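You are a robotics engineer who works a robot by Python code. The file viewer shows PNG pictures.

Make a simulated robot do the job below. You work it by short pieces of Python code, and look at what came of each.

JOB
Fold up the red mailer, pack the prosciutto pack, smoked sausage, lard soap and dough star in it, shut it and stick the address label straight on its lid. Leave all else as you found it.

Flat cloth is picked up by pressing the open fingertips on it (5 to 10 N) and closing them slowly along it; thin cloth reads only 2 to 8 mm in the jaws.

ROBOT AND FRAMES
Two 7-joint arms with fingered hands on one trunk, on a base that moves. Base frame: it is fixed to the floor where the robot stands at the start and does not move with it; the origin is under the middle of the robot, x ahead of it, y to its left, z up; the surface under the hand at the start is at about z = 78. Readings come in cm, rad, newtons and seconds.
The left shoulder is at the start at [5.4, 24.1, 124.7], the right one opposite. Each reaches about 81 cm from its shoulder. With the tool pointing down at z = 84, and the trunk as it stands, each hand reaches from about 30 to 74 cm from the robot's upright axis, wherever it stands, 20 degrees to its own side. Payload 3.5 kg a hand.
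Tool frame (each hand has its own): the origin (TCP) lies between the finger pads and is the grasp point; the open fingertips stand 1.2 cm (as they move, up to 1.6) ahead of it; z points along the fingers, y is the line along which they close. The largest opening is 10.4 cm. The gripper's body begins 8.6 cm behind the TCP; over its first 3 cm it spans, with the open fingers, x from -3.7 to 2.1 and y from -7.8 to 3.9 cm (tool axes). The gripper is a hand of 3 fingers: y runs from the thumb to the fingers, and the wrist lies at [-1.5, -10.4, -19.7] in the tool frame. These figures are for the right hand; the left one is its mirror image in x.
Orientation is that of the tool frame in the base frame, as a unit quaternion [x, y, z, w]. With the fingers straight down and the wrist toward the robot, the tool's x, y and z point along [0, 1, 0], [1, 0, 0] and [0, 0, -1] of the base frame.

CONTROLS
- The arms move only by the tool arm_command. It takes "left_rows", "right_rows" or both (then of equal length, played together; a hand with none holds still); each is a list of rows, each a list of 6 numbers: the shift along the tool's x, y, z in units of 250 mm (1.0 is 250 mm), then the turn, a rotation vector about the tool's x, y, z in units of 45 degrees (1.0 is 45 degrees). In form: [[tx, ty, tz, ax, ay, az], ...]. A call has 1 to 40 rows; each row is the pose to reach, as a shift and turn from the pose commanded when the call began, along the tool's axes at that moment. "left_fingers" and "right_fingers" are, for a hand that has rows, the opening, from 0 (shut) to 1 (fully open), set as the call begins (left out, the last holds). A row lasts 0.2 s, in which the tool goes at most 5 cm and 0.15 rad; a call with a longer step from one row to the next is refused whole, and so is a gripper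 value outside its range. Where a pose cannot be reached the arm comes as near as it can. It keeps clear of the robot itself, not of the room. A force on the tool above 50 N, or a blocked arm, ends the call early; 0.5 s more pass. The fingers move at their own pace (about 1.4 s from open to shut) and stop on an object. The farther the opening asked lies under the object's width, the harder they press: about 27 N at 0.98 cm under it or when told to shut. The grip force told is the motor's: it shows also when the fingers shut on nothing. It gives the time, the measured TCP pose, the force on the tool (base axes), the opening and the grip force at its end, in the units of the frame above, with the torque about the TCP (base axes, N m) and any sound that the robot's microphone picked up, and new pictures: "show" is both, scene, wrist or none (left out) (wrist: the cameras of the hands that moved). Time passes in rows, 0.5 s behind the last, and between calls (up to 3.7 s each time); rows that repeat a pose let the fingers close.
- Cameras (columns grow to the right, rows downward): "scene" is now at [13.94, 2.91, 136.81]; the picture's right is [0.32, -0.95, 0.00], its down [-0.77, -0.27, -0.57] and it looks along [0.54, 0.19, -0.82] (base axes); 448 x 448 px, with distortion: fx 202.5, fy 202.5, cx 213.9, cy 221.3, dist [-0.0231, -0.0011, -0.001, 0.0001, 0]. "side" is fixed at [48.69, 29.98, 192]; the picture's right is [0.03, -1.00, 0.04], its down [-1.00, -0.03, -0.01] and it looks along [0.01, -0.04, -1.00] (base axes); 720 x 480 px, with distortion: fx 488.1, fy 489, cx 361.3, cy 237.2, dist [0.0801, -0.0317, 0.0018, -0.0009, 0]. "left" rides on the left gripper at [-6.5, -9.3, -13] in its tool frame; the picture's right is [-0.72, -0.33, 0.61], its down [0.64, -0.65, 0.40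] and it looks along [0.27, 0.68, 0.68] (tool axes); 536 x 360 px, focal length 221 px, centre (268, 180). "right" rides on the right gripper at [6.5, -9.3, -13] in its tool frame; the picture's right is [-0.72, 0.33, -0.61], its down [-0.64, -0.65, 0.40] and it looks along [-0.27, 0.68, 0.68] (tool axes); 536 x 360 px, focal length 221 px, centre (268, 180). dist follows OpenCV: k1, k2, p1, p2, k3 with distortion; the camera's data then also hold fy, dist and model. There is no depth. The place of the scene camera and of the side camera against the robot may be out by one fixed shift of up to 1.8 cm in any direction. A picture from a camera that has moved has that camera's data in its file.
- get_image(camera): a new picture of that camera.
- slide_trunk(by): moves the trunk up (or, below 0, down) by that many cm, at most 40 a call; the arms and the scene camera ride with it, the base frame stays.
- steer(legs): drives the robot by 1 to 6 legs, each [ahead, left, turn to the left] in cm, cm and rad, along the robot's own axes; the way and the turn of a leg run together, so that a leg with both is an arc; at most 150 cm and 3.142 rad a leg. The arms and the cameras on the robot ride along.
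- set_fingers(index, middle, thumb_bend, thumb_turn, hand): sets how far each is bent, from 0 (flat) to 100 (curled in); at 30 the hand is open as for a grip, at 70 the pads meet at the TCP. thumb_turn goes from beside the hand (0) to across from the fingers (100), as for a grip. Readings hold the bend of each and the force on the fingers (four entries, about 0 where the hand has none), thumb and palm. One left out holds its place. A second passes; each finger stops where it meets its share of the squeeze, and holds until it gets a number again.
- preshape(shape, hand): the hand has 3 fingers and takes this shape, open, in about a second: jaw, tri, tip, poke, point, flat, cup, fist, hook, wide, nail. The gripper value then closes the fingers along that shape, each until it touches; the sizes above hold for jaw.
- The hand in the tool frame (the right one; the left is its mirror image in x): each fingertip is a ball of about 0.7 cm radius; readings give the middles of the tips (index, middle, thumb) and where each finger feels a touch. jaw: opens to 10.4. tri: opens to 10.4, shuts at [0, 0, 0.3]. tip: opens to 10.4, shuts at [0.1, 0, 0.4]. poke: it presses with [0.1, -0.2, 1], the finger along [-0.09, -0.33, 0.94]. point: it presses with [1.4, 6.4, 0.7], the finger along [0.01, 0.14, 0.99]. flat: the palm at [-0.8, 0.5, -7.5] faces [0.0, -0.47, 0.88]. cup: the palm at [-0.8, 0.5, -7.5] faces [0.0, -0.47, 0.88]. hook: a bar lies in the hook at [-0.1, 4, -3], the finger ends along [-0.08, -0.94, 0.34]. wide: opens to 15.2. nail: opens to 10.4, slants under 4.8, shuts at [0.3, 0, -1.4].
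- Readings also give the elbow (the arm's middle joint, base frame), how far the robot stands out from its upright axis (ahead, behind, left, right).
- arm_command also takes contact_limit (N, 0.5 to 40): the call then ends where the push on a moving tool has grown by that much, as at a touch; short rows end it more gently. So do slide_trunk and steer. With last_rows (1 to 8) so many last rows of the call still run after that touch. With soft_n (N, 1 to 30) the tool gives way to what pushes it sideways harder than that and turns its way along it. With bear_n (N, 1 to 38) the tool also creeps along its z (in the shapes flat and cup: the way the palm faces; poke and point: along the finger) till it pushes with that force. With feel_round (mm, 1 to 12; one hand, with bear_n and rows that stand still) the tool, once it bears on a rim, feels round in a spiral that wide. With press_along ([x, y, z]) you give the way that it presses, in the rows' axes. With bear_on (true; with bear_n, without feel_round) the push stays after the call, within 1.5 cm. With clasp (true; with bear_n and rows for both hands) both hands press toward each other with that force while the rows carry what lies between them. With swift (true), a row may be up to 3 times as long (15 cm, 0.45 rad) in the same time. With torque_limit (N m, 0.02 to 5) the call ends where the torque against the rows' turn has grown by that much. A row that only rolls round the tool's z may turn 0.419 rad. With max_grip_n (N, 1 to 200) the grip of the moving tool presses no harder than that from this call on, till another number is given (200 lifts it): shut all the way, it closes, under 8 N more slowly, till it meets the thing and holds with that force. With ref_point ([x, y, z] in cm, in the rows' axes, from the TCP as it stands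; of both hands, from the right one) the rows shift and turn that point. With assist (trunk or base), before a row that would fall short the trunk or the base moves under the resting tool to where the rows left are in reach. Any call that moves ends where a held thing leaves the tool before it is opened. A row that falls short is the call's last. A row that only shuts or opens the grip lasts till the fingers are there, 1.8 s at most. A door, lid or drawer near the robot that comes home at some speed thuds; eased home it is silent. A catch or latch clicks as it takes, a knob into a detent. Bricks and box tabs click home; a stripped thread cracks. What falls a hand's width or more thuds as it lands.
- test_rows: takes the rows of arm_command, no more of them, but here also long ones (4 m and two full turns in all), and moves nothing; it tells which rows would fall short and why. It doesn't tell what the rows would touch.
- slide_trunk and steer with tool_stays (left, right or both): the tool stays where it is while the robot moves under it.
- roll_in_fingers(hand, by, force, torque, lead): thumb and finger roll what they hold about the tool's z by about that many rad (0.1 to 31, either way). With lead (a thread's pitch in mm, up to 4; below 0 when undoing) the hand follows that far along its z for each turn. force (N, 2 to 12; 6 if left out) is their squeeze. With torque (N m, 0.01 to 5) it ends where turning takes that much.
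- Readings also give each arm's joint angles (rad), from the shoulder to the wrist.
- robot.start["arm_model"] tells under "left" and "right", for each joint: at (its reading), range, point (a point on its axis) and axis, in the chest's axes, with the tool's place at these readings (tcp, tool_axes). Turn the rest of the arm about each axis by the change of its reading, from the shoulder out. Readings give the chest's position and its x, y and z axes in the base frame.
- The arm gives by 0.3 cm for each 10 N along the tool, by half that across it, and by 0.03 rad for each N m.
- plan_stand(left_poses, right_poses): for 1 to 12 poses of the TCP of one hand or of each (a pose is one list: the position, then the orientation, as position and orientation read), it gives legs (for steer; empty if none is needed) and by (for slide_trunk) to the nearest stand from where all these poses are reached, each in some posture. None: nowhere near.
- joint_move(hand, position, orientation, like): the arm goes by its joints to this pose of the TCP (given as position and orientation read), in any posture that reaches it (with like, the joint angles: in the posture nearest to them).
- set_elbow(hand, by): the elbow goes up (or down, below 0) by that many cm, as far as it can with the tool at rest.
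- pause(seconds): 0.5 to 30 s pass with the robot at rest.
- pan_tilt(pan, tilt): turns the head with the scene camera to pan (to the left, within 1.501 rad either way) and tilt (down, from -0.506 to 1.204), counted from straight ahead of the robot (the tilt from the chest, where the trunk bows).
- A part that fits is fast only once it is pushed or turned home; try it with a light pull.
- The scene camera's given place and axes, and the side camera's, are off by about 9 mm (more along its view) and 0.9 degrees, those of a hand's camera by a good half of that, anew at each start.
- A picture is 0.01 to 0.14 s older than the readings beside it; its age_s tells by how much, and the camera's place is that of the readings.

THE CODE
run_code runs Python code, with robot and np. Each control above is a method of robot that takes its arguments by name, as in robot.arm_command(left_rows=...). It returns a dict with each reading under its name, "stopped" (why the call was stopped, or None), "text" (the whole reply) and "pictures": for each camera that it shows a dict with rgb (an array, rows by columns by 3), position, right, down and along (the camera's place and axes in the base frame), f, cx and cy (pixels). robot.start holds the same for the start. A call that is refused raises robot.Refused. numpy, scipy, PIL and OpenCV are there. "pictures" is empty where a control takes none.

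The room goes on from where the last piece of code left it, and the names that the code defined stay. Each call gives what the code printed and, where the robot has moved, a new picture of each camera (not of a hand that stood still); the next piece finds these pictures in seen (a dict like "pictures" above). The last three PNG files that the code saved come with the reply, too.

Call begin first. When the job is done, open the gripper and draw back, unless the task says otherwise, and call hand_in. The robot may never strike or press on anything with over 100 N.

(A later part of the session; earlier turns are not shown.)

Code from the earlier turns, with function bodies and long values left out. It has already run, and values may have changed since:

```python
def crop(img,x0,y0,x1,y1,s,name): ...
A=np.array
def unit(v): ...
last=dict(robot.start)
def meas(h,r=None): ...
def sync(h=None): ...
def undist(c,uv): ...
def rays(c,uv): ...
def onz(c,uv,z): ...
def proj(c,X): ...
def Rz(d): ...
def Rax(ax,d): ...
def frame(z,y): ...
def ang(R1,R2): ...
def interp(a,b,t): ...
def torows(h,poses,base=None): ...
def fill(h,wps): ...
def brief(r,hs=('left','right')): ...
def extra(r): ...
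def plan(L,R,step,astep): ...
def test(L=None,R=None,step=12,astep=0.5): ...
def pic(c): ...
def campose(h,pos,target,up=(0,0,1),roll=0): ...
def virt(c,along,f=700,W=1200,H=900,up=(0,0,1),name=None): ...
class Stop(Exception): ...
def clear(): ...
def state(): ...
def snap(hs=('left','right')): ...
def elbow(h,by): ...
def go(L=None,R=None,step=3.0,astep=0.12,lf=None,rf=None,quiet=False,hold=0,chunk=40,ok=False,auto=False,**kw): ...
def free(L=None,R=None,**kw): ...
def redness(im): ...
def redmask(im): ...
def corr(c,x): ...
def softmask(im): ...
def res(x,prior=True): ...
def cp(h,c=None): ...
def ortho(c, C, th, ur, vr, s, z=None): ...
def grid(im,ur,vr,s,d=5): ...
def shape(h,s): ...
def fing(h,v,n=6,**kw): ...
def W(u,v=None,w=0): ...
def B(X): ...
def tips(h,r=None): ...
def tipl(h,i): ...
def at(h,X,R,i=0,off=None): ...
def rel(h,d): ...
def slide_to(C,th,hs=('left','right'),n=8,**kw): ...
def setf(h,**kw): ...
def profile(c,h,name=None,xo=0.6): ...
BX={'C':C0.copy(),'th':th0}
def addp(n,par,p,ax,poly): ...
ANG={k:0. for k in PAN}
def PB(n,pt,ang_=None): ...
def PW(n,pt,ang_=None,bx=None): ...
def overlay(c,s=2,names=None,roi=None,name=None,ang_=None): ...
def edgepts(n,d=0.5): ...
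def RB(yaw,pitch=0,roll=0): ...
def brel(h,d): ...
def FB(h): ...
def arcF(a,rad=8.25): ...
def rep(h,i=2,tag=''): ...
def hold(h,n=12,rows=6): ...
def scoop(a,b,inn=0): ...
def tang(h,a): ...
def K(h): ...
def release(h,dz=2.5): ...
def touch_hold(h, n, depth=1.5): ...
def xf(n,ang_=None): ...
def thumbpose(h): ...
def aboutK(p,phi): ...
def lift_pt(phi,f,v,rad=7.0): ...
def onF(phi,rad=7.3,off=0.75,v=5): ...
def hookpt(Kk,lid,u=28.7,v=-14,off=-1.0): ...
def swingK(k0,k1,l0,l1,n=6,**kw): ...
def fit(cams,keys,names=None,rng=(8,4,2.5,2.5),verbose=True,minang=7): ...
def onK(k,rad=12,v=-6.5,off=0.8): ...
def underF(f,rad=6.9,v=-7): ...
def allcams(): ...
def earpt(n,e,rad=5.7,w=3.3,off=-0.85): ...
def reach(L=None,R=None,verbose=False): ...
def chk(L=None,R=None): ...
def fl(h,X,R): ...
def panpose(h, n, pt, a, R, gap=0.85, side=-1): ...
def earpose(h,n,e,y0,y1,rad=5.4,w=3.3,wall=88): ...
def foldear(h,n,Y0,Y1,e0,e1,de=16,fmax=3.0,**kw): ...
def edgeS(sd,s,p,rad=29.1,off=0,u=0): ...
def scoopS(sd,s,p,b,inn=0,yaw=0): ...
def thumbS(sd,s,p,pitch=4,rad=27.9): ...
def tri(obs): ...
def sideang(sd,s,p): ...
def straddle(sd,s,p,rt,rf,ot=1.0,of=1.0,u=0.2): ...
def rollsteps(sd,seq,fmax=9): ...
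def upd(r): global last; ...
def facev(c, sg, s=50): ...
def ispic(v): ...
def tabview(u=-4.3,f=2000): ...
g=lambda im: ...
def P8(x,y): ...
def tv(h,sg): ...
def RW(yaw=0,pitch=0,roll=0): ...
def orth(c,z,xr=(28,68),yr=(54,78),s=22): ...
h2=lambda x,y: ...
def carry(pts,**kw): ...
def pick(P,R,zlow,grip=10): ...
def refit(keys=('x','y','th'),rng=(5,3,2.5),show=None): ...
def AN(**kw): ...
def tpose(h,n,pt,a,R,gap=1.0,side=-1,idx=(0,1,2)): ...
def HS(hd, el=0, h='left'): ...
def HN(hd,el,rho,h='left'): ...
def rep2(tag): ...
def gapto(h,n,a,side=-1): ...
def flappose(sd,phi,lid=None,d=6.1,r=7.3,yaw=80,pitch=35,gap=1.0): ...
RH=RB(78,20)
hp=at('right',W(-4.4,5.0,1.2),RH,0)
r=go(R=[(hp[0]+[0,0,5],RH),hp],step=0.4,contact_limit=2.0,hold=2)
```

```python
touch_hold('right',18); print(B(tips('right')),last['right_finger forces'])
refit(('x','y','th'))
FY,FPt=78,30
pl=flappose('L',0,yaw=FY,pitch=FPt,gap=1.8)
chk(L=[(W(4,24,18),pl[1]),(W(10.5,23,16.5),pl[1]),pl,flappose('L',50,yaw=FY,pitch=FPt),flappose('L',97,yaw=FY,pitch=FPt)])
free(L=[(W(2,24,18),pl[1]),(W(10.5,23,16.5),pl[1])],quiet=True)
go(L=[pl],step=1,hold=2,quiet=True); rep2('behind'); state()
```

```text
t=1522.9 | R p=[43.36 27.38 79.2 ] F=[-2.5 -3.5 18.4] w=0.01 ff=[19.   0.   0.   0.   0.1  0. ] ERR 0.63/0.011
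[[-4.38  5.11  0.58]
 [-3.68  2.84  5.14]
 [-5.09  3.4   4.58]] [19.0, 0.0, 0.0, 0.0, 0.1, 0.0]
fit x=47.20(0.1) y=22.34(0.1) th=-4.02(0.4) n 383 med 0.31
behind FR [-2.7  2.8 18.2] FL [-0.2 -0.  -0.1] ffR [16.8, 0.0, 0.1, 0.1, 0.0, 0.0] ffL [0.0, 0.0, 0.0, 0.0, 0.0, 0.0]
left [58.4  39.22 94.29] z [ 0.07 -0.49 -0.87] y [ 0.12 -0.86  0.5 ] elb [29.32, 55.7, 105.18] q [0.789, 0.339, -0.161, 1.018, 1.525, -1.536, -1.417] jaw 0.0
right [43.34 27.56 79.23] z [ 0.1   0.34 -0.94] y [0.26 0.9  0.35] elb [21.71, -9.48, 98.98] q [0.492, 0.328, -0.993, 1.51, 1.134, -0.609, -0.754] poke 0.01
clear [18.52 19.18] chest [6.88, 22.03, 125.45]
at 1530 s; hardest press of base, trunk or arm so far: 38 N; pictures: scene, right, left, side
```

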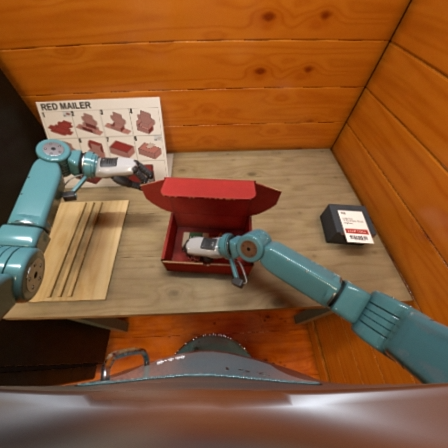

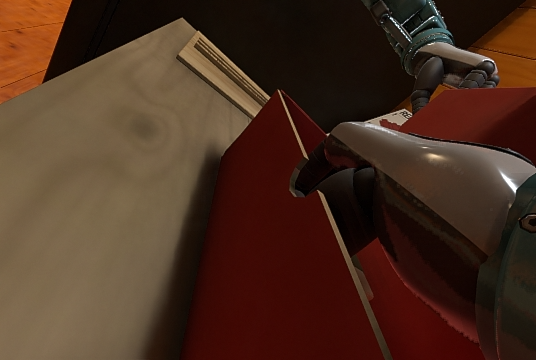

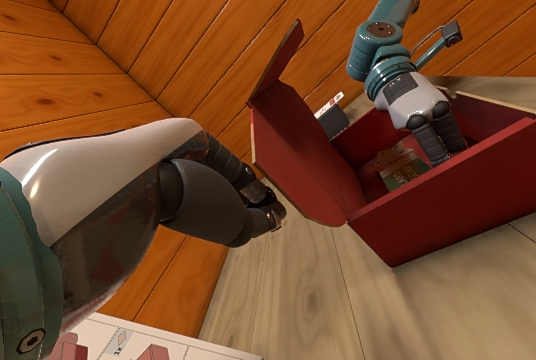

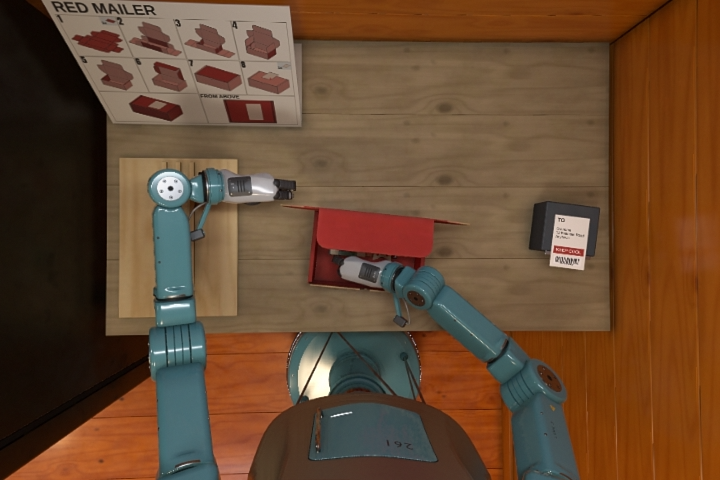

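```python
L0=ANG['lid']; K0=ANG['K']; print(K0,L0)
ANG['K']=90; Lb=K0+L0-90
for ph,dl in ((0,0),(6,3),(14,7),(24,10),(36,11),(50,11)):
    go(L=[flappose('L',ph,lid=Lb+dl,yaw=FY,pitch=FPt)],step=0.4,hold=3,quiet=True); rep2(ph)
ANG.update(DL=50,lid=Lb+11)
cams=[cp('side'),cp('scene'),cp('left')]
fit(cams[:2],['x','y','th','lid','DL'],rng=(8,5,3,2.5))
overlay(cams[2],2,name='a.png'); overlay(cams[0],4,roi=(250,170,490,320),name='c.png'); print(gapto('left','DL',ANG))
```

```text
87.61669716284868 5.886648621200429
0 FR [-1.4  2.9 16.9] FL [ 0.4 -0.1  0.3] ffR [17.4, 0.1, 0.1, 0.0, 0.0, 0.0] ffL [0.3, 0.0, 0.1, 0.1, 0.1, 0.0]
6 FR [-2.1  2.2 17. ] FL [ 0.8 -0.2  0.2] ffR [17.7, 0.0, 0.0, 0.1, 0.1, 0.1] ffL [0.8, 0.0, 0.1, 0.0, 0.0, 0.0]
14 FR [-2.2  2.5 17.5] FL [ 1.4 -0.5  0.2] ffR [17.7, 0.0, 0.1, 0.1, 0.0, 0.1] ffL [0.7, 0.1, 0.0, 0.0, 0.0, 0.0]
24 FR [-2.4  1.9 17.6] FL [ 2.   0.1 -0.1] ffR [17.1, 0.1, 0.0, 0.0, 0.0, 0.1] ffL [0.1, 0.1, 0.1, 0.0, 0.1, 0.1]
36 FR [-2.3  1.8 17.6] FL [2.3 0.2 0.5] ffR [17.5, 0.0, 0.1, 0.0, 0.0, 0.0] ffL [0.0, 0.0, 0.0, 0.0, 0.0, 0.0]
50 FR [-2.   2.6 17.3] FL [1.5 0.9 1.1] ffR [16.9, 0.0, 0.1, 0.0, 0.0, 0.0] ffL [0.0, 0.0, 0.1, 0.0, 0.1, 0.0]
fit x=47.03(0.1) y=22.48(0.1) th=-3.86(0.3) lid=12.74(0.3) DL=42.61(3.3) n 437 med 0.27
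(array([0.08, 1.58, 0.91]), [[23.6, 17.8], [23.3, 17.1], [23.5, 17.9]])
at 1540 s; hardest press of base, trunk or arm so far: 38 N; pictures: scene, left, side, a.png, c.png
```

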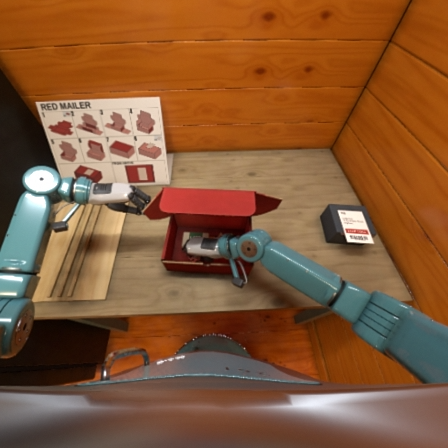

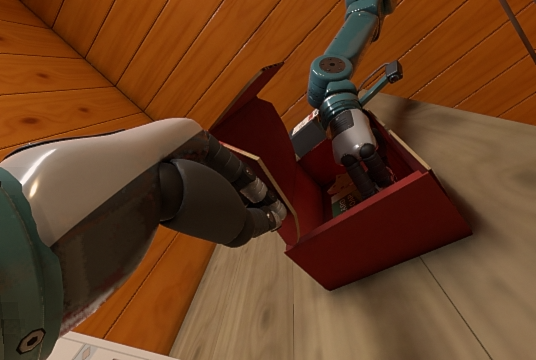

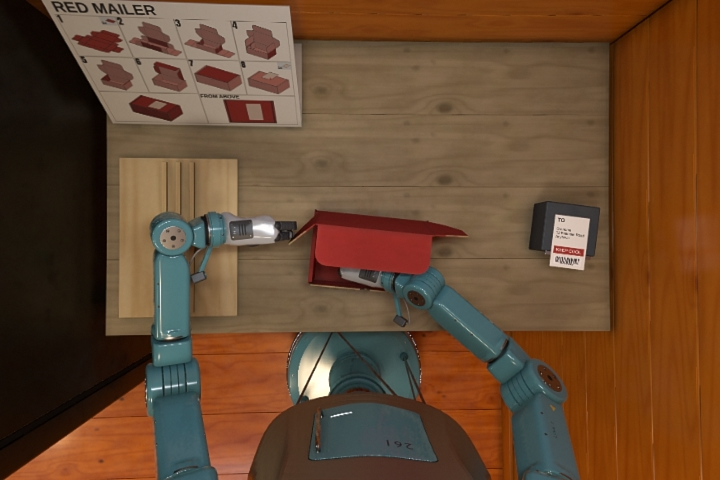

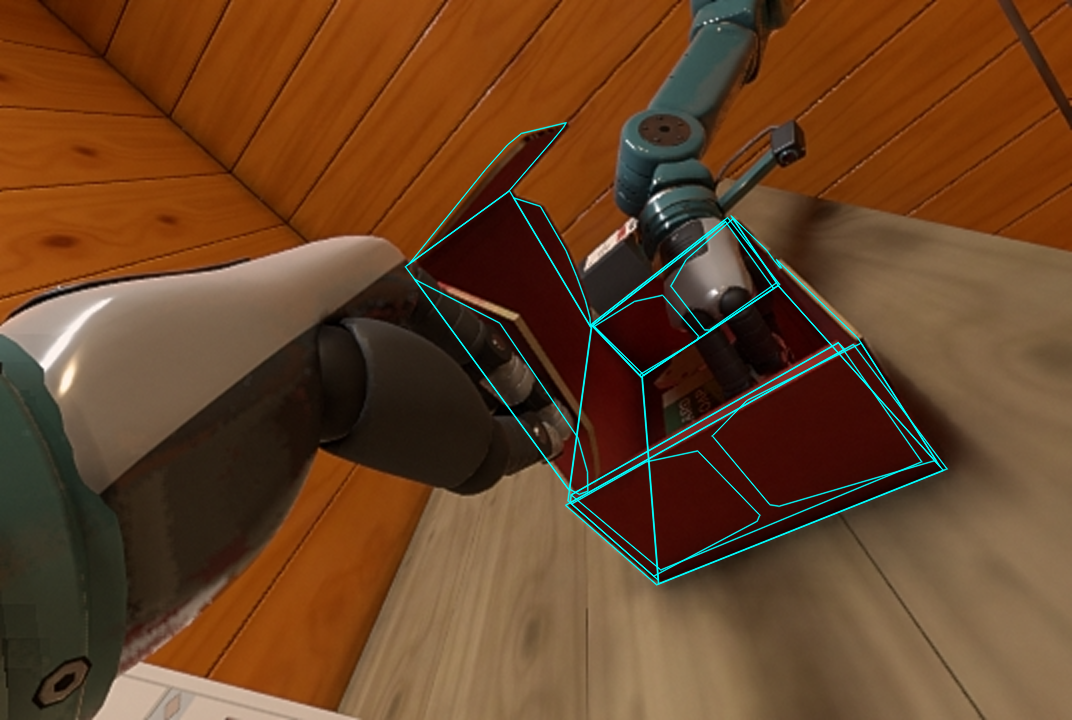

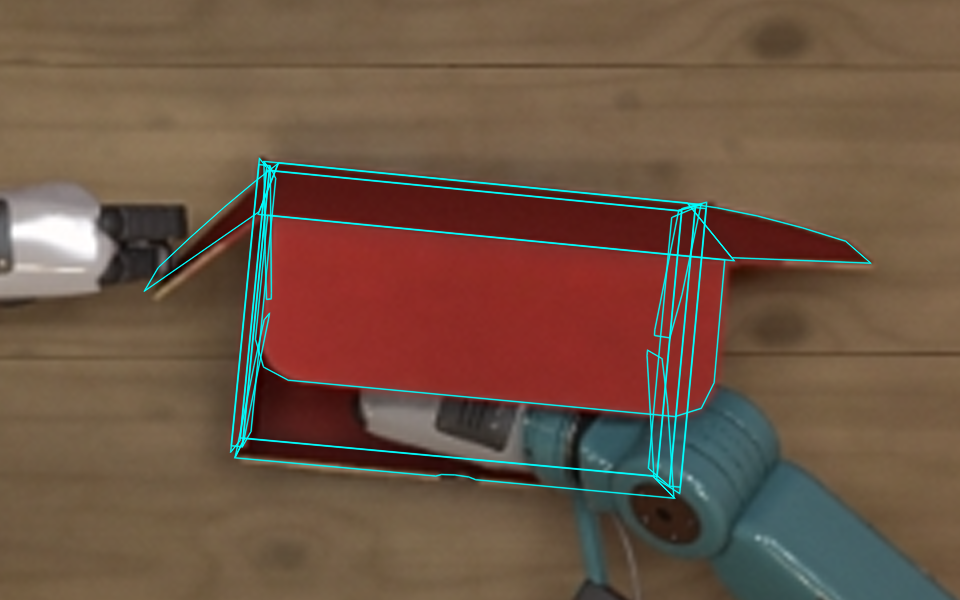

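```python
BX['C'][1]=22.3
for ph,ld,pt in ((60,13,36),(72,13,42),(84,12.5,46),(95,12,46)):
    go(L=[flappose('L',ph,lid=ld,yaw=FY+4,pitch=pt)],step=0.4,hold=3,quiet=True); rep2(ph)
ANG.update(DL=95,lid=12)
upd(robot.pause(seconds=3)); rep2('held')
cams=[cp('side'),cp('scene'),cp('left')]
fit(cams[:2],['x','th','lid'],rng=(8,5,3,2.5))
overlay(cams[2],2,name='a.png'); overlay(cams[1],4,roi=(130,150,300,290),name='c.png'); print(gapto('left','DL',ANG))
```

```text
60 FR [-3.3  2.8 18.7] FL [1.4 1.1 0.4] ffR [17.4, 0.0, 0.0, 0.0, 0.0, 0.1] ffL [0.0, 0.1, 0.1, 0.0, 0.1, 0.0]
72 FR [-3.7 -0.9 18.3] FL [0.5 1.3 0.3] ffR [17.9, 0.1, 0.0, 0.0, 0.1, 0.0] ffL [0.0, 0.0, 0.0, 0.0, 0.1, 0.0]
84 FR [-3.2  0.5 17.9] FL [0.5 1.7 0.1] ffR [18.4, 0.0, 0.1, 0.0, 0.0, 0.0] ffL [0.1, 1.2, 0.0, 0.0, 0.0, 0.0]
95 FR [-3.5 -0.5 18.8] FL [0.  1.5 0.2] ffR [18.7, 0.1, 0.1, 0.0, 0.0, 0.1] ffL [0.1, 1.6, 0.0, 0.1, 0.0, 0.0]
held FR [-3.8 -0.8 18.6] FL [0.2 1.1 0.6] ffR [18.4, 0.0, 0.0, 0.1, 0.0, 0.1] ffL [0.1, 1.0, 0.0, 0.0, 0.0, 0.0]
fit x=47.14(0.1) th=-4.00(0.4) lid=4.26(0.5) n 417 med 0.5
(array([1.1 , 1.41, 1.63]), [[22.8, 19.4], [22.7, 17.8], [22.6, 18.7]])
at 1550 s; hardest press of base, trunk or arm so far: 38 N; pictures: scene, left, side, a.png, c.png
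```

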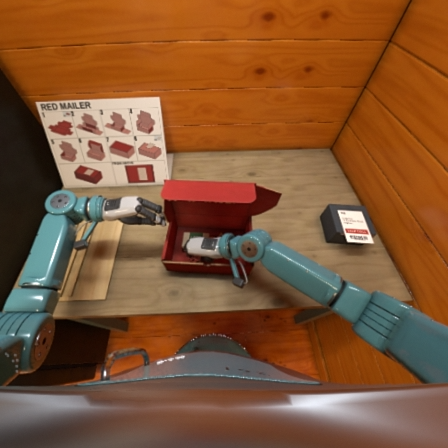

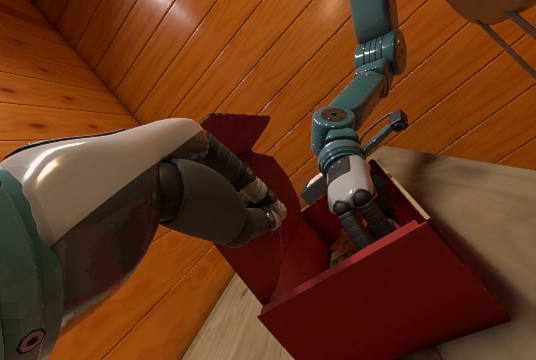

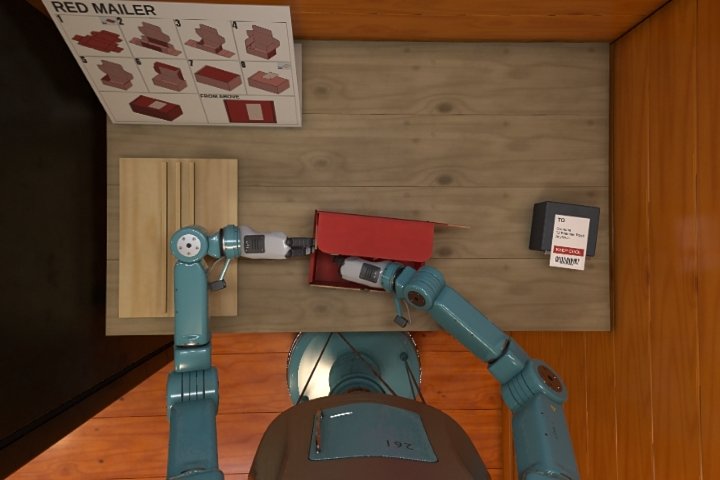

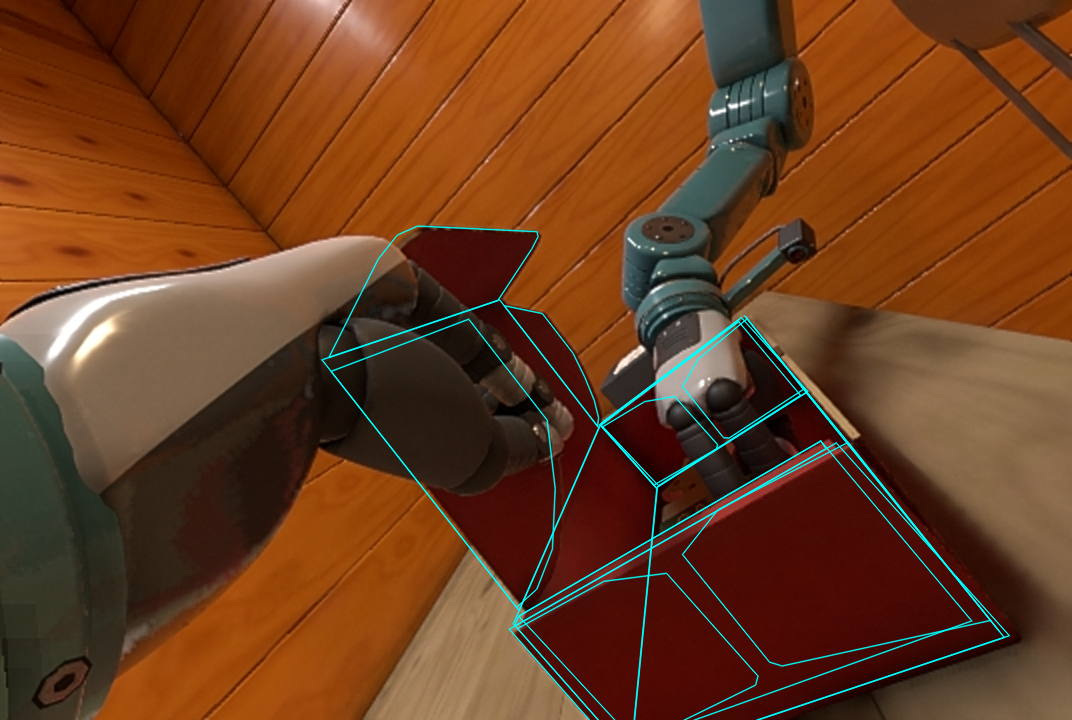

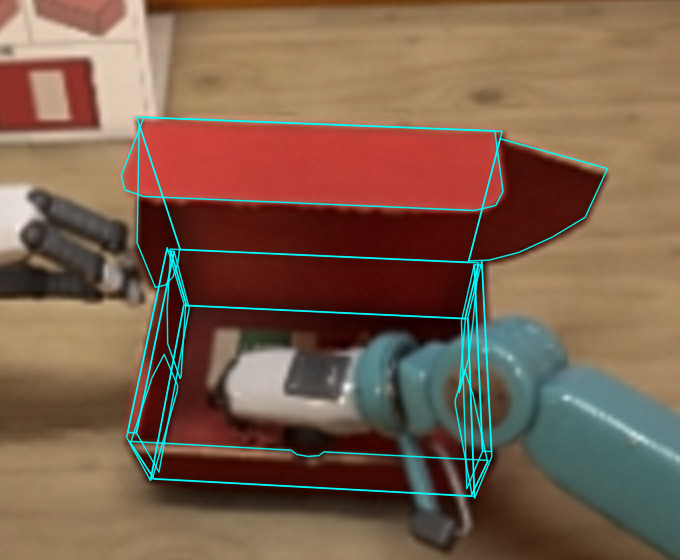

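```python
go(L=[brel('left',[0,5,0])],step=0.5,quiet=True); rep2('off')
free(L=[(W(-3,22,18),RB(-70,10))],quiet=True)
release('right',1.5)
go(R=[brel('right',[0,0,4]),brel('right',[-1.5,-3,9])],step=0.8,quiet=True); rep2('out')
free(R=[(W(-5,-22,16),RB(65,5))],quiet=True)
shape('right','jaw'); fing('right',0.0,n=8)
shape('left','poke'); upd(robot.pause(seconds=1)); print(last['left_bend'],last['left_fingertips'])
ANG.update(DL=70,K=88,lid=5)
cams=allcams()
fit([cams[0],cams[2]],['x','y','th','lid','DL'],rng=(8,5,3,2.5))
overlay(cams[0],4,roi=(250,170,490,320),name='c.png'); overlay(cams[1],2,name='a.png'); state()
```

```text
off FR [-4.6 -1.5 18.6] FL [ 0.4  0.7 -0.8] ffR [18.8, 0.1, 0.0, 0.0, 0.0, 0.0] ffL [0.1, 0.1, 0.1, 0.0, 0.0, 0.0]
t=1555.2 | R p=[43.3  27.08 79.73] F=[-0.7  0.   0.4] w=0.01 ff=[0. 0. 0. 0. 0. 0.] ERR 1.02/0.017
out FR [-0.1 -1.1  0.3] FL [ 0.5 -0.6 -0.2] ffR [0.1, 0.0, 0.0, 0.0, 0.0, 0.0] ffL [0.0, 0.0, 0.0, 0.0, 0.0, 0.0]
right elbow [15.8, -22.15, 103.84] [10.82  6.18] None
right elbow [12.83, -23.33, 103.87] [10.82  5.18] None
right jaw bend [33.0, 36.0, 34.0, 98.0] tips [[0.54, 5.39, 0.44], [-1.05, 5.07, 0.37], [-0.08, -5.56, 0.27]] w 9.36
right 0.0 bend [50.0, 71.0, 73.0, 100.0] tips [[0.63, 3.26, 0.39], [-1.14, 0.25, 0.42], [0.03, -0.65, 0.26]] w 0.98 g 0.1 F [0.1, 0.0, -0.2] ff [0.0, 0.1, 0.0, 0.0, 0.0, 0.1]
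left poke bend [67.0, 90.0, 100.0, 91.0] tips [[-0.23, 0.55, 0.41], [0.85, -0.27, -4.23], [-1.18, 0.08, -3.89]] w 0.0
[71.0, 93.0, 100.0, 100.0] [[-0.15, 0.02, 0.32], [0.82, -0.37, -4.7], [-0.58, -0.34, -4.09]]
fit x=47.02(0.1) y=22.14(0.1) th=-4.26(0.4) lid=3.35(0.4) DL=58.14(2.7) n 419 med 0.27
left [45.68 44.45 96.4 ] z [ 0.05 -0.17 -0.98] y [ 0.27 -0.95  0.18] elb [18.32, 63.56, 102.18] q [0.367, 0.625, -0.072, 1.918, 1.391, -1.55, -0.829] poke 0.0
right [40.64  0.93 94.04] z [ 0.04  0.08 -1.  ] y [0.48 0.87 0.09] elb [12.66, -22.94, 103.95] q [0.129, 0.794, -0.134, 2.222, 1.208, -1.295, -0.468] jaw 0.0
clear [10.82  5.08] chest [7.04, 22.0, 125.58]
at 1574 s; hardest press of base, trunk or arm so far: 38 N; pictures: scene, right, left, side, c.png, a.png
```

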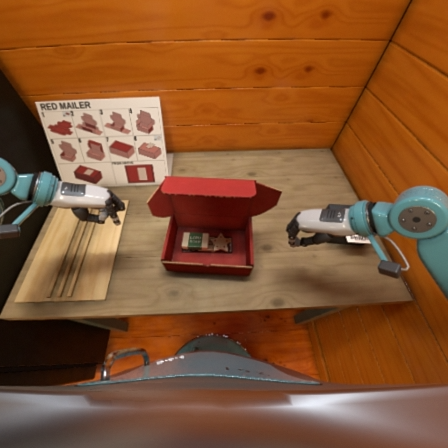

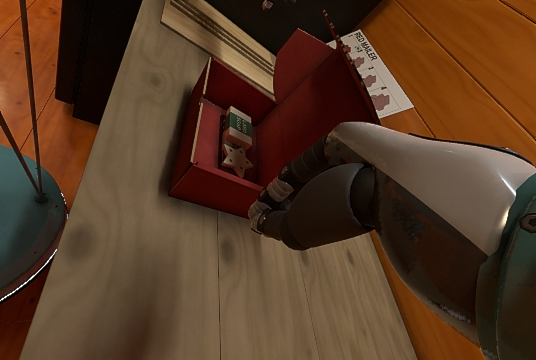

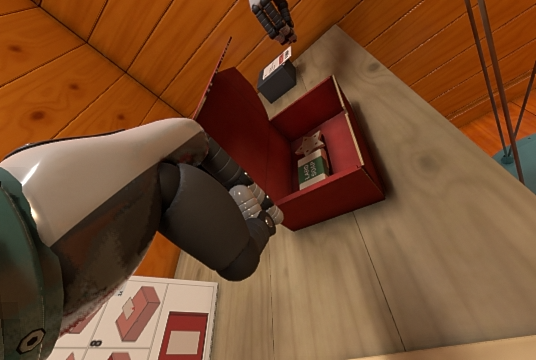

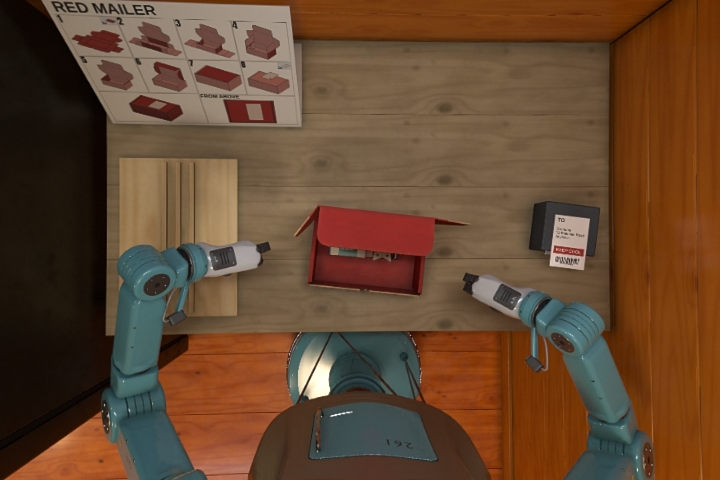

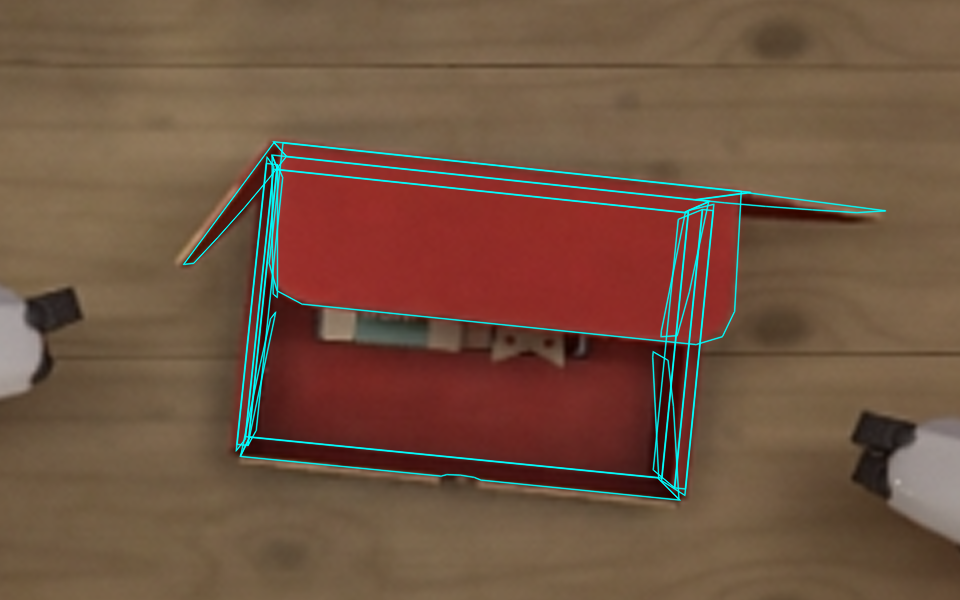

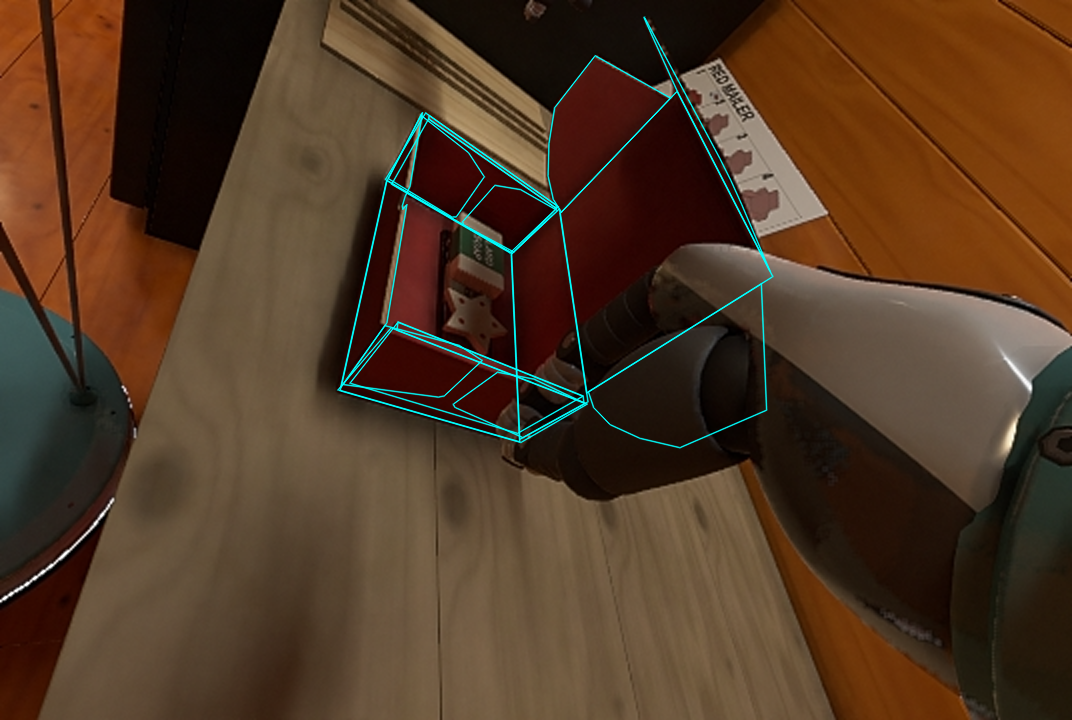

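```python
print(last['right_bend']); fing('right',0.0,n=4)
RH=RB(-76,20)
hp=at('left',W(-4.4,-5.0,1.2),RH,0); print(B(hp[0]),B(hp[0]+RH@A([1.5,-10.4,-19.7])))
path=[(W(-7,12,14),RH),(hp[0]+[-2.5,3,9.5],RH),(hp[0]+[-0.5,1,8],RH)]
chk(L=path+[hp])
free(L=path,quiet=True); state()
r=go(L=[(hp[0]+[0,0,5],RH),hp],step=0.4,contact_limit=2.0,hold=2); print(B(tips('left')),last['left_finger forces'],FB('left'))
if not r['stopped']:
    touch_hold('left',18); print(B(tips('left')),last['left_finger forces'])
    refit(('x','y','th'))
```

```text
[70.0, 72.0, 70.0, 100.0]
right 0.0 bend [70.0, 72.0, 70.0, 100.0] tips [[0.62, 0.6, 0.37], [-0.88, 0.06, 0.2], [0.01, 0.0, 0.11]] w 0.0 g 27.1 F [-0.4, -0.8, 0.4] ff [0.0, 0.0, 0.0, 0.1, 0.1, 0.0]
[-4.29 -4.84  1.49] [-6.82 11.54 16.45]
left [41.93 18.72 87.84] z [ 0.05 -0.34 -0.94] y [ 0.16 -0.93  0.34] elb [18.59, 51.33, 97.0] q [0.332, 0.22, -0.59, 1.81, 1.016, -1.138, -0.798] poke 0.0
right [40.64  0.94 94.03] z [ 0.05  0.08 -1.  ] y [0.48 0.87 0.09] elb [12.91, -22.98, 103.87] q [0.127, 0.794, -0.136, 2.22, 1.206, -1.293, -0.469] jaw 0.0
clear [23.72  5.18] chest [6.93, 22.1, 125.58]
t=1584.7 | L p=[42.32 17.66 79.88] F=[0.7 0.9 0.2] w=0.00 ff=[0.1 0.  0.  0.  0.  0.1]
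[[-4.47 -4.97  1.26]
 [-4.01 -2.71  5.84]
 [-5.31 -3.27  5.28]] [0.1, 0.0, 0.0, 0.0, 0.0, 0.1] [0.21 0.03 0.02]
t=1587.1 | L p=[42.37 17.58 79.17] F=[-2.8  3.7 19.8] w=0.00 ff=[19.8  0.   0.   0.1  0.   0.1] ERR 0.65/0.016
[[-4.44 -5.06  0.55]
 [-3.99 -2.73  5.1 ]
 [-5.29 -3.3   4.54]] [19.8, 0.0, 0.0, 0.1, 0.0, 0.1]
fit x=47.00(0.1) y=22.11(0.1) th=-4.14(0.4) n 400 med 0.27
at 1587 s; hardest press of base, trunk or arm so far: 38 N; pictures: scene, left, side
```

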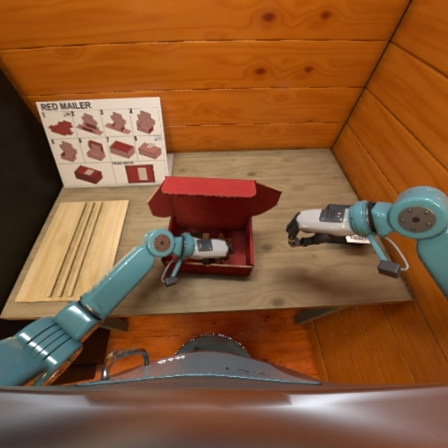

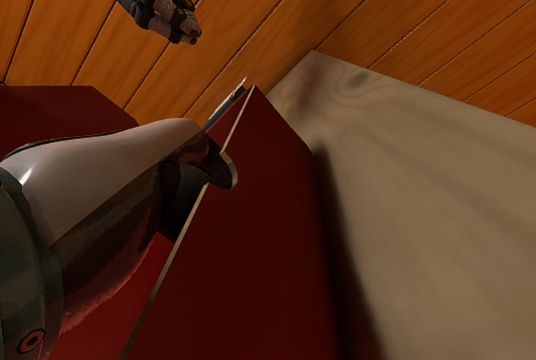

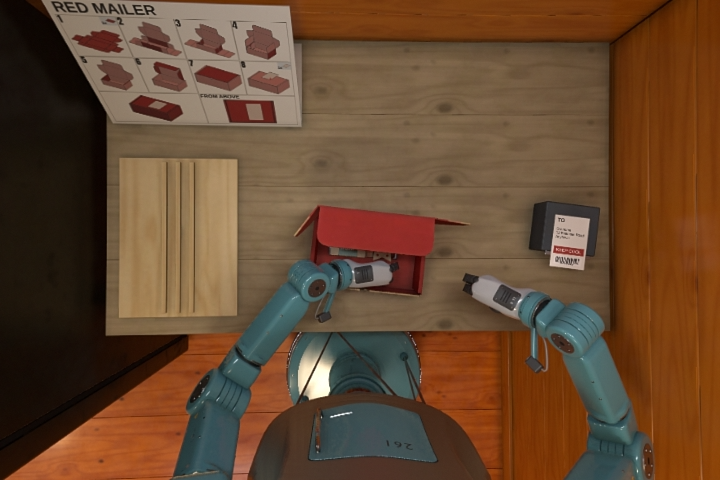

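```python
pr=flappose('R',0,yaw=FY+2,pitch=FPt,gap=1.8)
chk(R=[(W(3,-22,17),RB(75,15)),(W(10.5,-22,16.5),pr[1]),pr,flappose('R',50,yaw=FY,pitch=FPt),flappose('R',97,yaw=FY+4,pitch=46)])
free(R=[(W(3,-22,17),RB(75,15)),(W(10.5,-22,16.5),pr[1])],quiet=True); state()
go(R=[pr],step=1,hold=2,quiet=True); rep2('behind')
Lb=ANG['K']+ANG['lid']-90; ANG['K']=90; print(Lb)
for ph,ld,pt in ((0,Lb,30),(6,Lb+3,30),(14,Lb+7,30),(24,11,30),(36,12,30),(50,12,30),(60,11,36),(72,9.5,42),(84,7,46),(95,5,46)):
    free(R=[flappose('R',ph,lid=ld,yaw=FY+(4 if ph>55 else 2),pitch=pt,d=5.9)],step=0.4,hold=3,quiet=True,chunk=8); rep2(ph)
ANG.update(DR=95,lid=5)
upd(robot.pause(seconds=2)); rep2('held'); state()
cams=[cp('side'),cp('scene'),cp('right')]
fit(cams[:2],['x','th','lid'],rng=(8,5,3,2.5))
overlay(cams[2],2,name='a.png'); overlay(cams[1],4,roi=(130,150,300,290),name='c.png'); print(gapto('right','DR',ANG))
```

```text
left [42.4  17.47 79.1 ] z [ 0.06 -0.35 -0.93] y [ 0.16 -0.92  0.36] elb [18.2, 50.26, 96.85] q [0.333, 0.197, -0.679, 1.489, 1.143, -0.906, -1.072] poke 0.0
right [55.78 -0.55 94.74] z [ 0.13  0.49 -0.86] y [0.21 0.84 0.51] elb [24.8, -17.11, 104.4] q [0.628, 0.546, -0.183, 1.23, 1.709, -1.424, -1.342] jaw 0.0
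clear [24.02 11.18] chest [6.98, 22.05, 125.59]
behind FR [-0. -0.  0.] FL [ 1.5 -3.8 17.1] ffR [0.1, 0.0, 0.1, 0.1, 0.1, 0.0] ffL [15.7, 0.0, 0.0, 0.0, 0.1, 0.0]
1.3493211621838839
0 FR [-0.1 -0.2  0.2] FL [-4.  -0.7 19.4] ffR [0.1, 0.0, 0.0, 0.0, 0.0, 0.1] ffL [19.0, 0.0, 0.0, 0.0, 0.1, 0.1]
6 FR [ 0.5  0.1 -0.2] FL [-3.8 -0.7 18.9] ffR [0.5, 0.1, 0.0, 0.1, 0.0, 0.0] ffL [18.9, 0.0, 0.0, 0.0, 0.1, 0.0]
14 FR [ 1.7  0.8 -0.2] FL [-4.  -0.8 19.1] ffR [0.7, 0.0, 0.0, 0.1, 0.1, 0.0] ffL [19.6, 0.1, 0.0, 0.0, 0.1, 0.0]
24 FR [2.2 0.2 0.3] FL [-4.3 -0.1 17.7] ffR [0.2, 0.0, 0.0, 0.1, 0.0, 0.1] ffL [16.8, 0.0, 0.0, 0.1, 0.1, 0.0]
36 FR [ 2.6 -0.5  0.8] FL [-2.8 -2.9 17.4] ffR [0.1, 0.0, 0.0, 0.0, 0.0, 0.1] ffL [17.1, 0.1, 0.0, 0.1, 0.0, 0.0]
50 FR [ 1.7 -1.3  0.6] FL [-3.1 -2.1 17.4] ffR [0.0, 0.1, 0.0, 0.0, 0.0, 0.0] ffL [17.0, 0.0, 0.1, 0.1, 0.0, 0.0]
60 FR [ 1.7 -1.2  0.3] FL [-3.  -3.  17.3] ffR [0.0, 0.0, 0.0, 0.0, 0.1, 0.0] ffL [17.0, 0.0, 0.1, 0.0, 0.0, 0.1]
72 FR [ 0.9 -1.4  0.4] FL [-0.9 -3.7 17.2] ffR [0.0, 0.1, 0.0, 0.0, 0.1, 0.1] ffL [19.0, 0.0, 0.1, 0.1, 0.0, 0.0]
84 FR [ 0.8 -1.1 -0.2] FL [-2.2 -1.7 19.1] ffR [0.1, 0.1, 0.1, 0.1, 0.0, 0.0] ffL [18.7, 0.0, 0.0, 0.0, 0.0, 0.0]
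95 FR [ 0.6 -2.1 -0.2] FL [-2.3 -1.1 18.9] ffR [0.1, 1.6, 0.0, 0.1, 0.1, 0.0] ffL [18.7, 0.0, 0.0, 0.0, 0.0, 0.0]
held FR [-0.2 -1.4  0.3] FL [-1.3 -2.  18.4] ffR [0.0, 1.3, 0.1, 0.0, 0.1, 0.0] ffL [18.3, 0.1, 0.0, 0.0, 0.1, 0.1]
left [42.3  17.31 79.2 ] z [ 0.06 -0.35 -0.93] y [ 0.16 -0.92  0.35] elb [18.39, 50.0, 96.84] q [0.337, 0.192, -0.682, 1.487, 1.136, -0.906, -1.061] poke 0.0
right [47.1   9.7  93.18] z [ 0.15  0.7  -0.69] y [0.15 0.68 0.72] elb [16.08, -13.5, 98.34] q [0.25, 0.401, -0.11, 1.592, 1.817, -1.269, -1.391] jaw 0.0
clear [24.22 16.28] chest [6.9, 22.07, 125.61]
fit x=46.94(0.1) th=-4.38(0.4) lid=4.46(0.5) n 445 med 0.47
(array([0.93, 1.51, 1.57]), [[23.4, -17.9], [23.0, -16.5], [23.1, -17.3]])
at 1612 s; hardest press of base, trunk or arm so far: 38 N; pictures: scene, right, side, a.png, c.png
```

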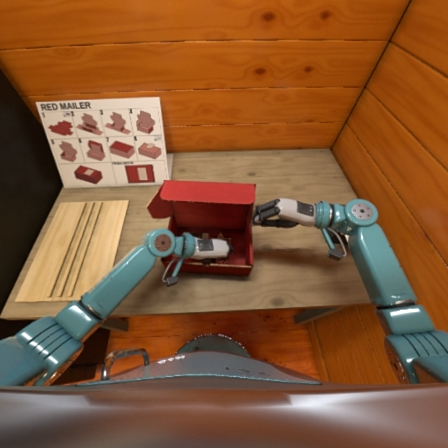

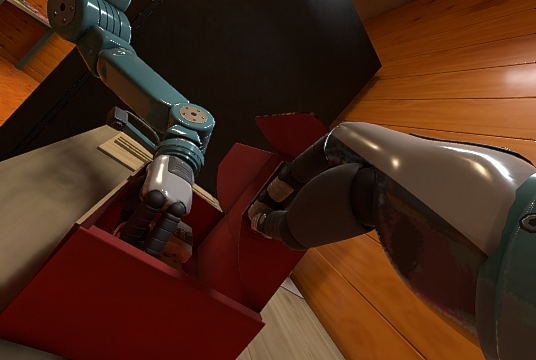

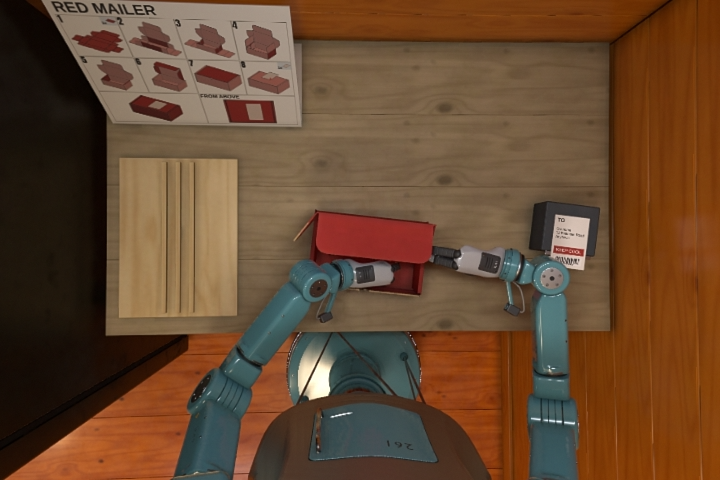

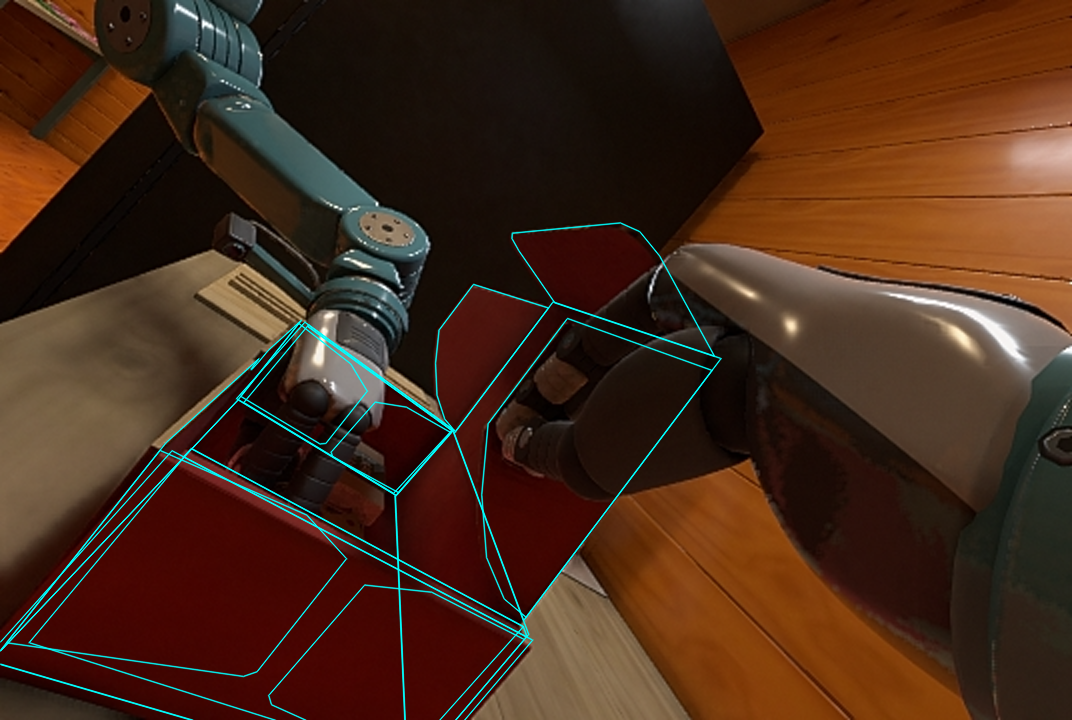

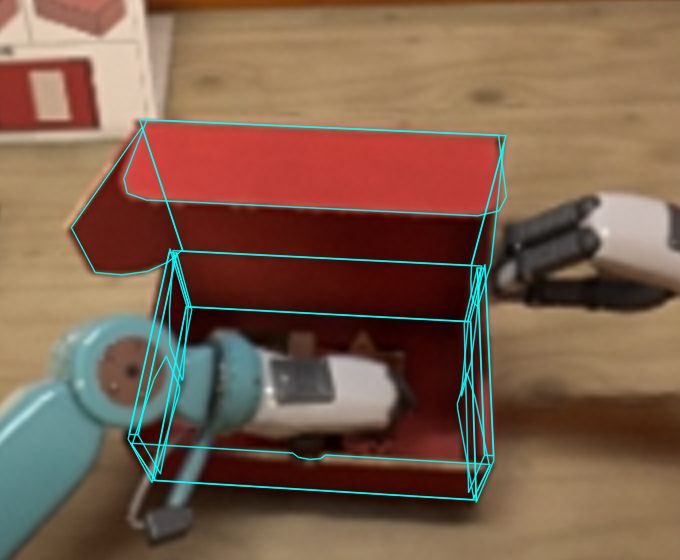

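```python
go(R=[brel('right',[0,-5,0])],step=0.5,quiet=True); rep2('off')
free(R=[(W(0,-20,21),RB(55,0))],quiet=True)
release('left',1.5)
go(L=[brel('left',[0,0,4]),brel('left',[-2.5,3,9])],step=0.8,quiet=True); rep2('out')
free(L=[(W(-7,14,15),RB(-70,10)),(W(-4,21,21),RB(-50,0))],quiet=True)
setf('left',index=30,middle=30); setf('left',thumb_bend=30,thumb_turn=100); shape('left','jaw'); fing('left',0.62,n=4); fing('right',0.62,n=6)
ANG.update(DR=60,K=88,lid=4)
cams=allcams()
fit([cams[0],cams[2]],['x','y','th','lid','DL','DR'],rng=(8,5,3,2.5))
overlay(cams[0],4,roi=(250,170,490,320),name='c.png'); overlay(cams[1],2,name='a.png'); overlay(cams[3],2,name='b.png'); state()
```

```text
off FR [-0.1 -1.1  0.6] FL [-1.9 -1.9 20. ] ffR [0.0, 0.0, 0.0, 0.0, 0.0, 0.0] ffL [18.6, 0.0, 0.1, 0.0, 0.1, 0.0]
t=1619.0 | L p=[42.32 17.68 79.74] F=[0.  0.8 0. ] w=0.00 ff=[0.  0.  0.1 0.  0.1 0.1] ERR 0.94/0.014
out FR [-0.   0.5 -0.1] FL [ 0.   0.7 -0.2] ffR [0.0, 0.0, 0.0, 0.0, 0.1, 0.1] ffL [0.0, 0.0, 0.1, 0.1, 0.1, 0.0]
left jaw bend [31.0, 30.0, 33.0, 97.0] tips [[-0.61, 5.77, 0.3], [1.1, 5.91, 0.41], [-0.02, -5.89, 0.25]] w 9.69
left 0.62 bend [45.0, 45.0, 45.0, 100.0] tips [[-0.72, 3.88, 0.44], [1.07, 3.85, 0.37], [0.02, -4.0, 0.25]] w 6.43 g 0.1 F [-0.2, 0.3, -0.6] ff [0.0, 0.0, 0.0, 0.0, 0.0, 0.1]
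right 0.62 bend [45.0, 45.0, 45.0, 99.0] tips [[0.57, 3.94, 0.42], [-1.14, 3.92, 0.35], [-0.02, -4.04, 0.35]] w 6.48 g 0.0 F [-0.3, 1.2, 0.7] ff [0.0, 0.1, 0.1, 0.0, 0.1, 0.1]
fit x=47.07(0.1) y=22.25(0.1) th=-4.60(0.3) lid=6.95(0.3) DL=58.80(2.7) DR=69.25(2.1) n 435 med 0.28
left [44.51 43.16 99.39] z [ 0.  0. -1.] y [ 0.59 -0.81 -0.  ] elb [19.1, 67.54, 107.22] q [0.476, 0.822, -0.312, 2.183, 1.178, -1.443, -0.18] jaw 6.43
right [45.34  2.3  99.07] z [ 0.  0. -1.] y [0.63 0.77 0.  ] elb [20.26, -21.62, 105.29] q [0.483, 0.745, -0.319, 2.183, 1.08, -1.482, -0.112] jaw 6.48
clear [6.12 6.68] chest [6.94, 22.03, 125.6]
at 1635 s; hardest press of base, trunk or arm so far: 38 N; pictures: scene, right, left, side, c.png, a.png, b.png
```

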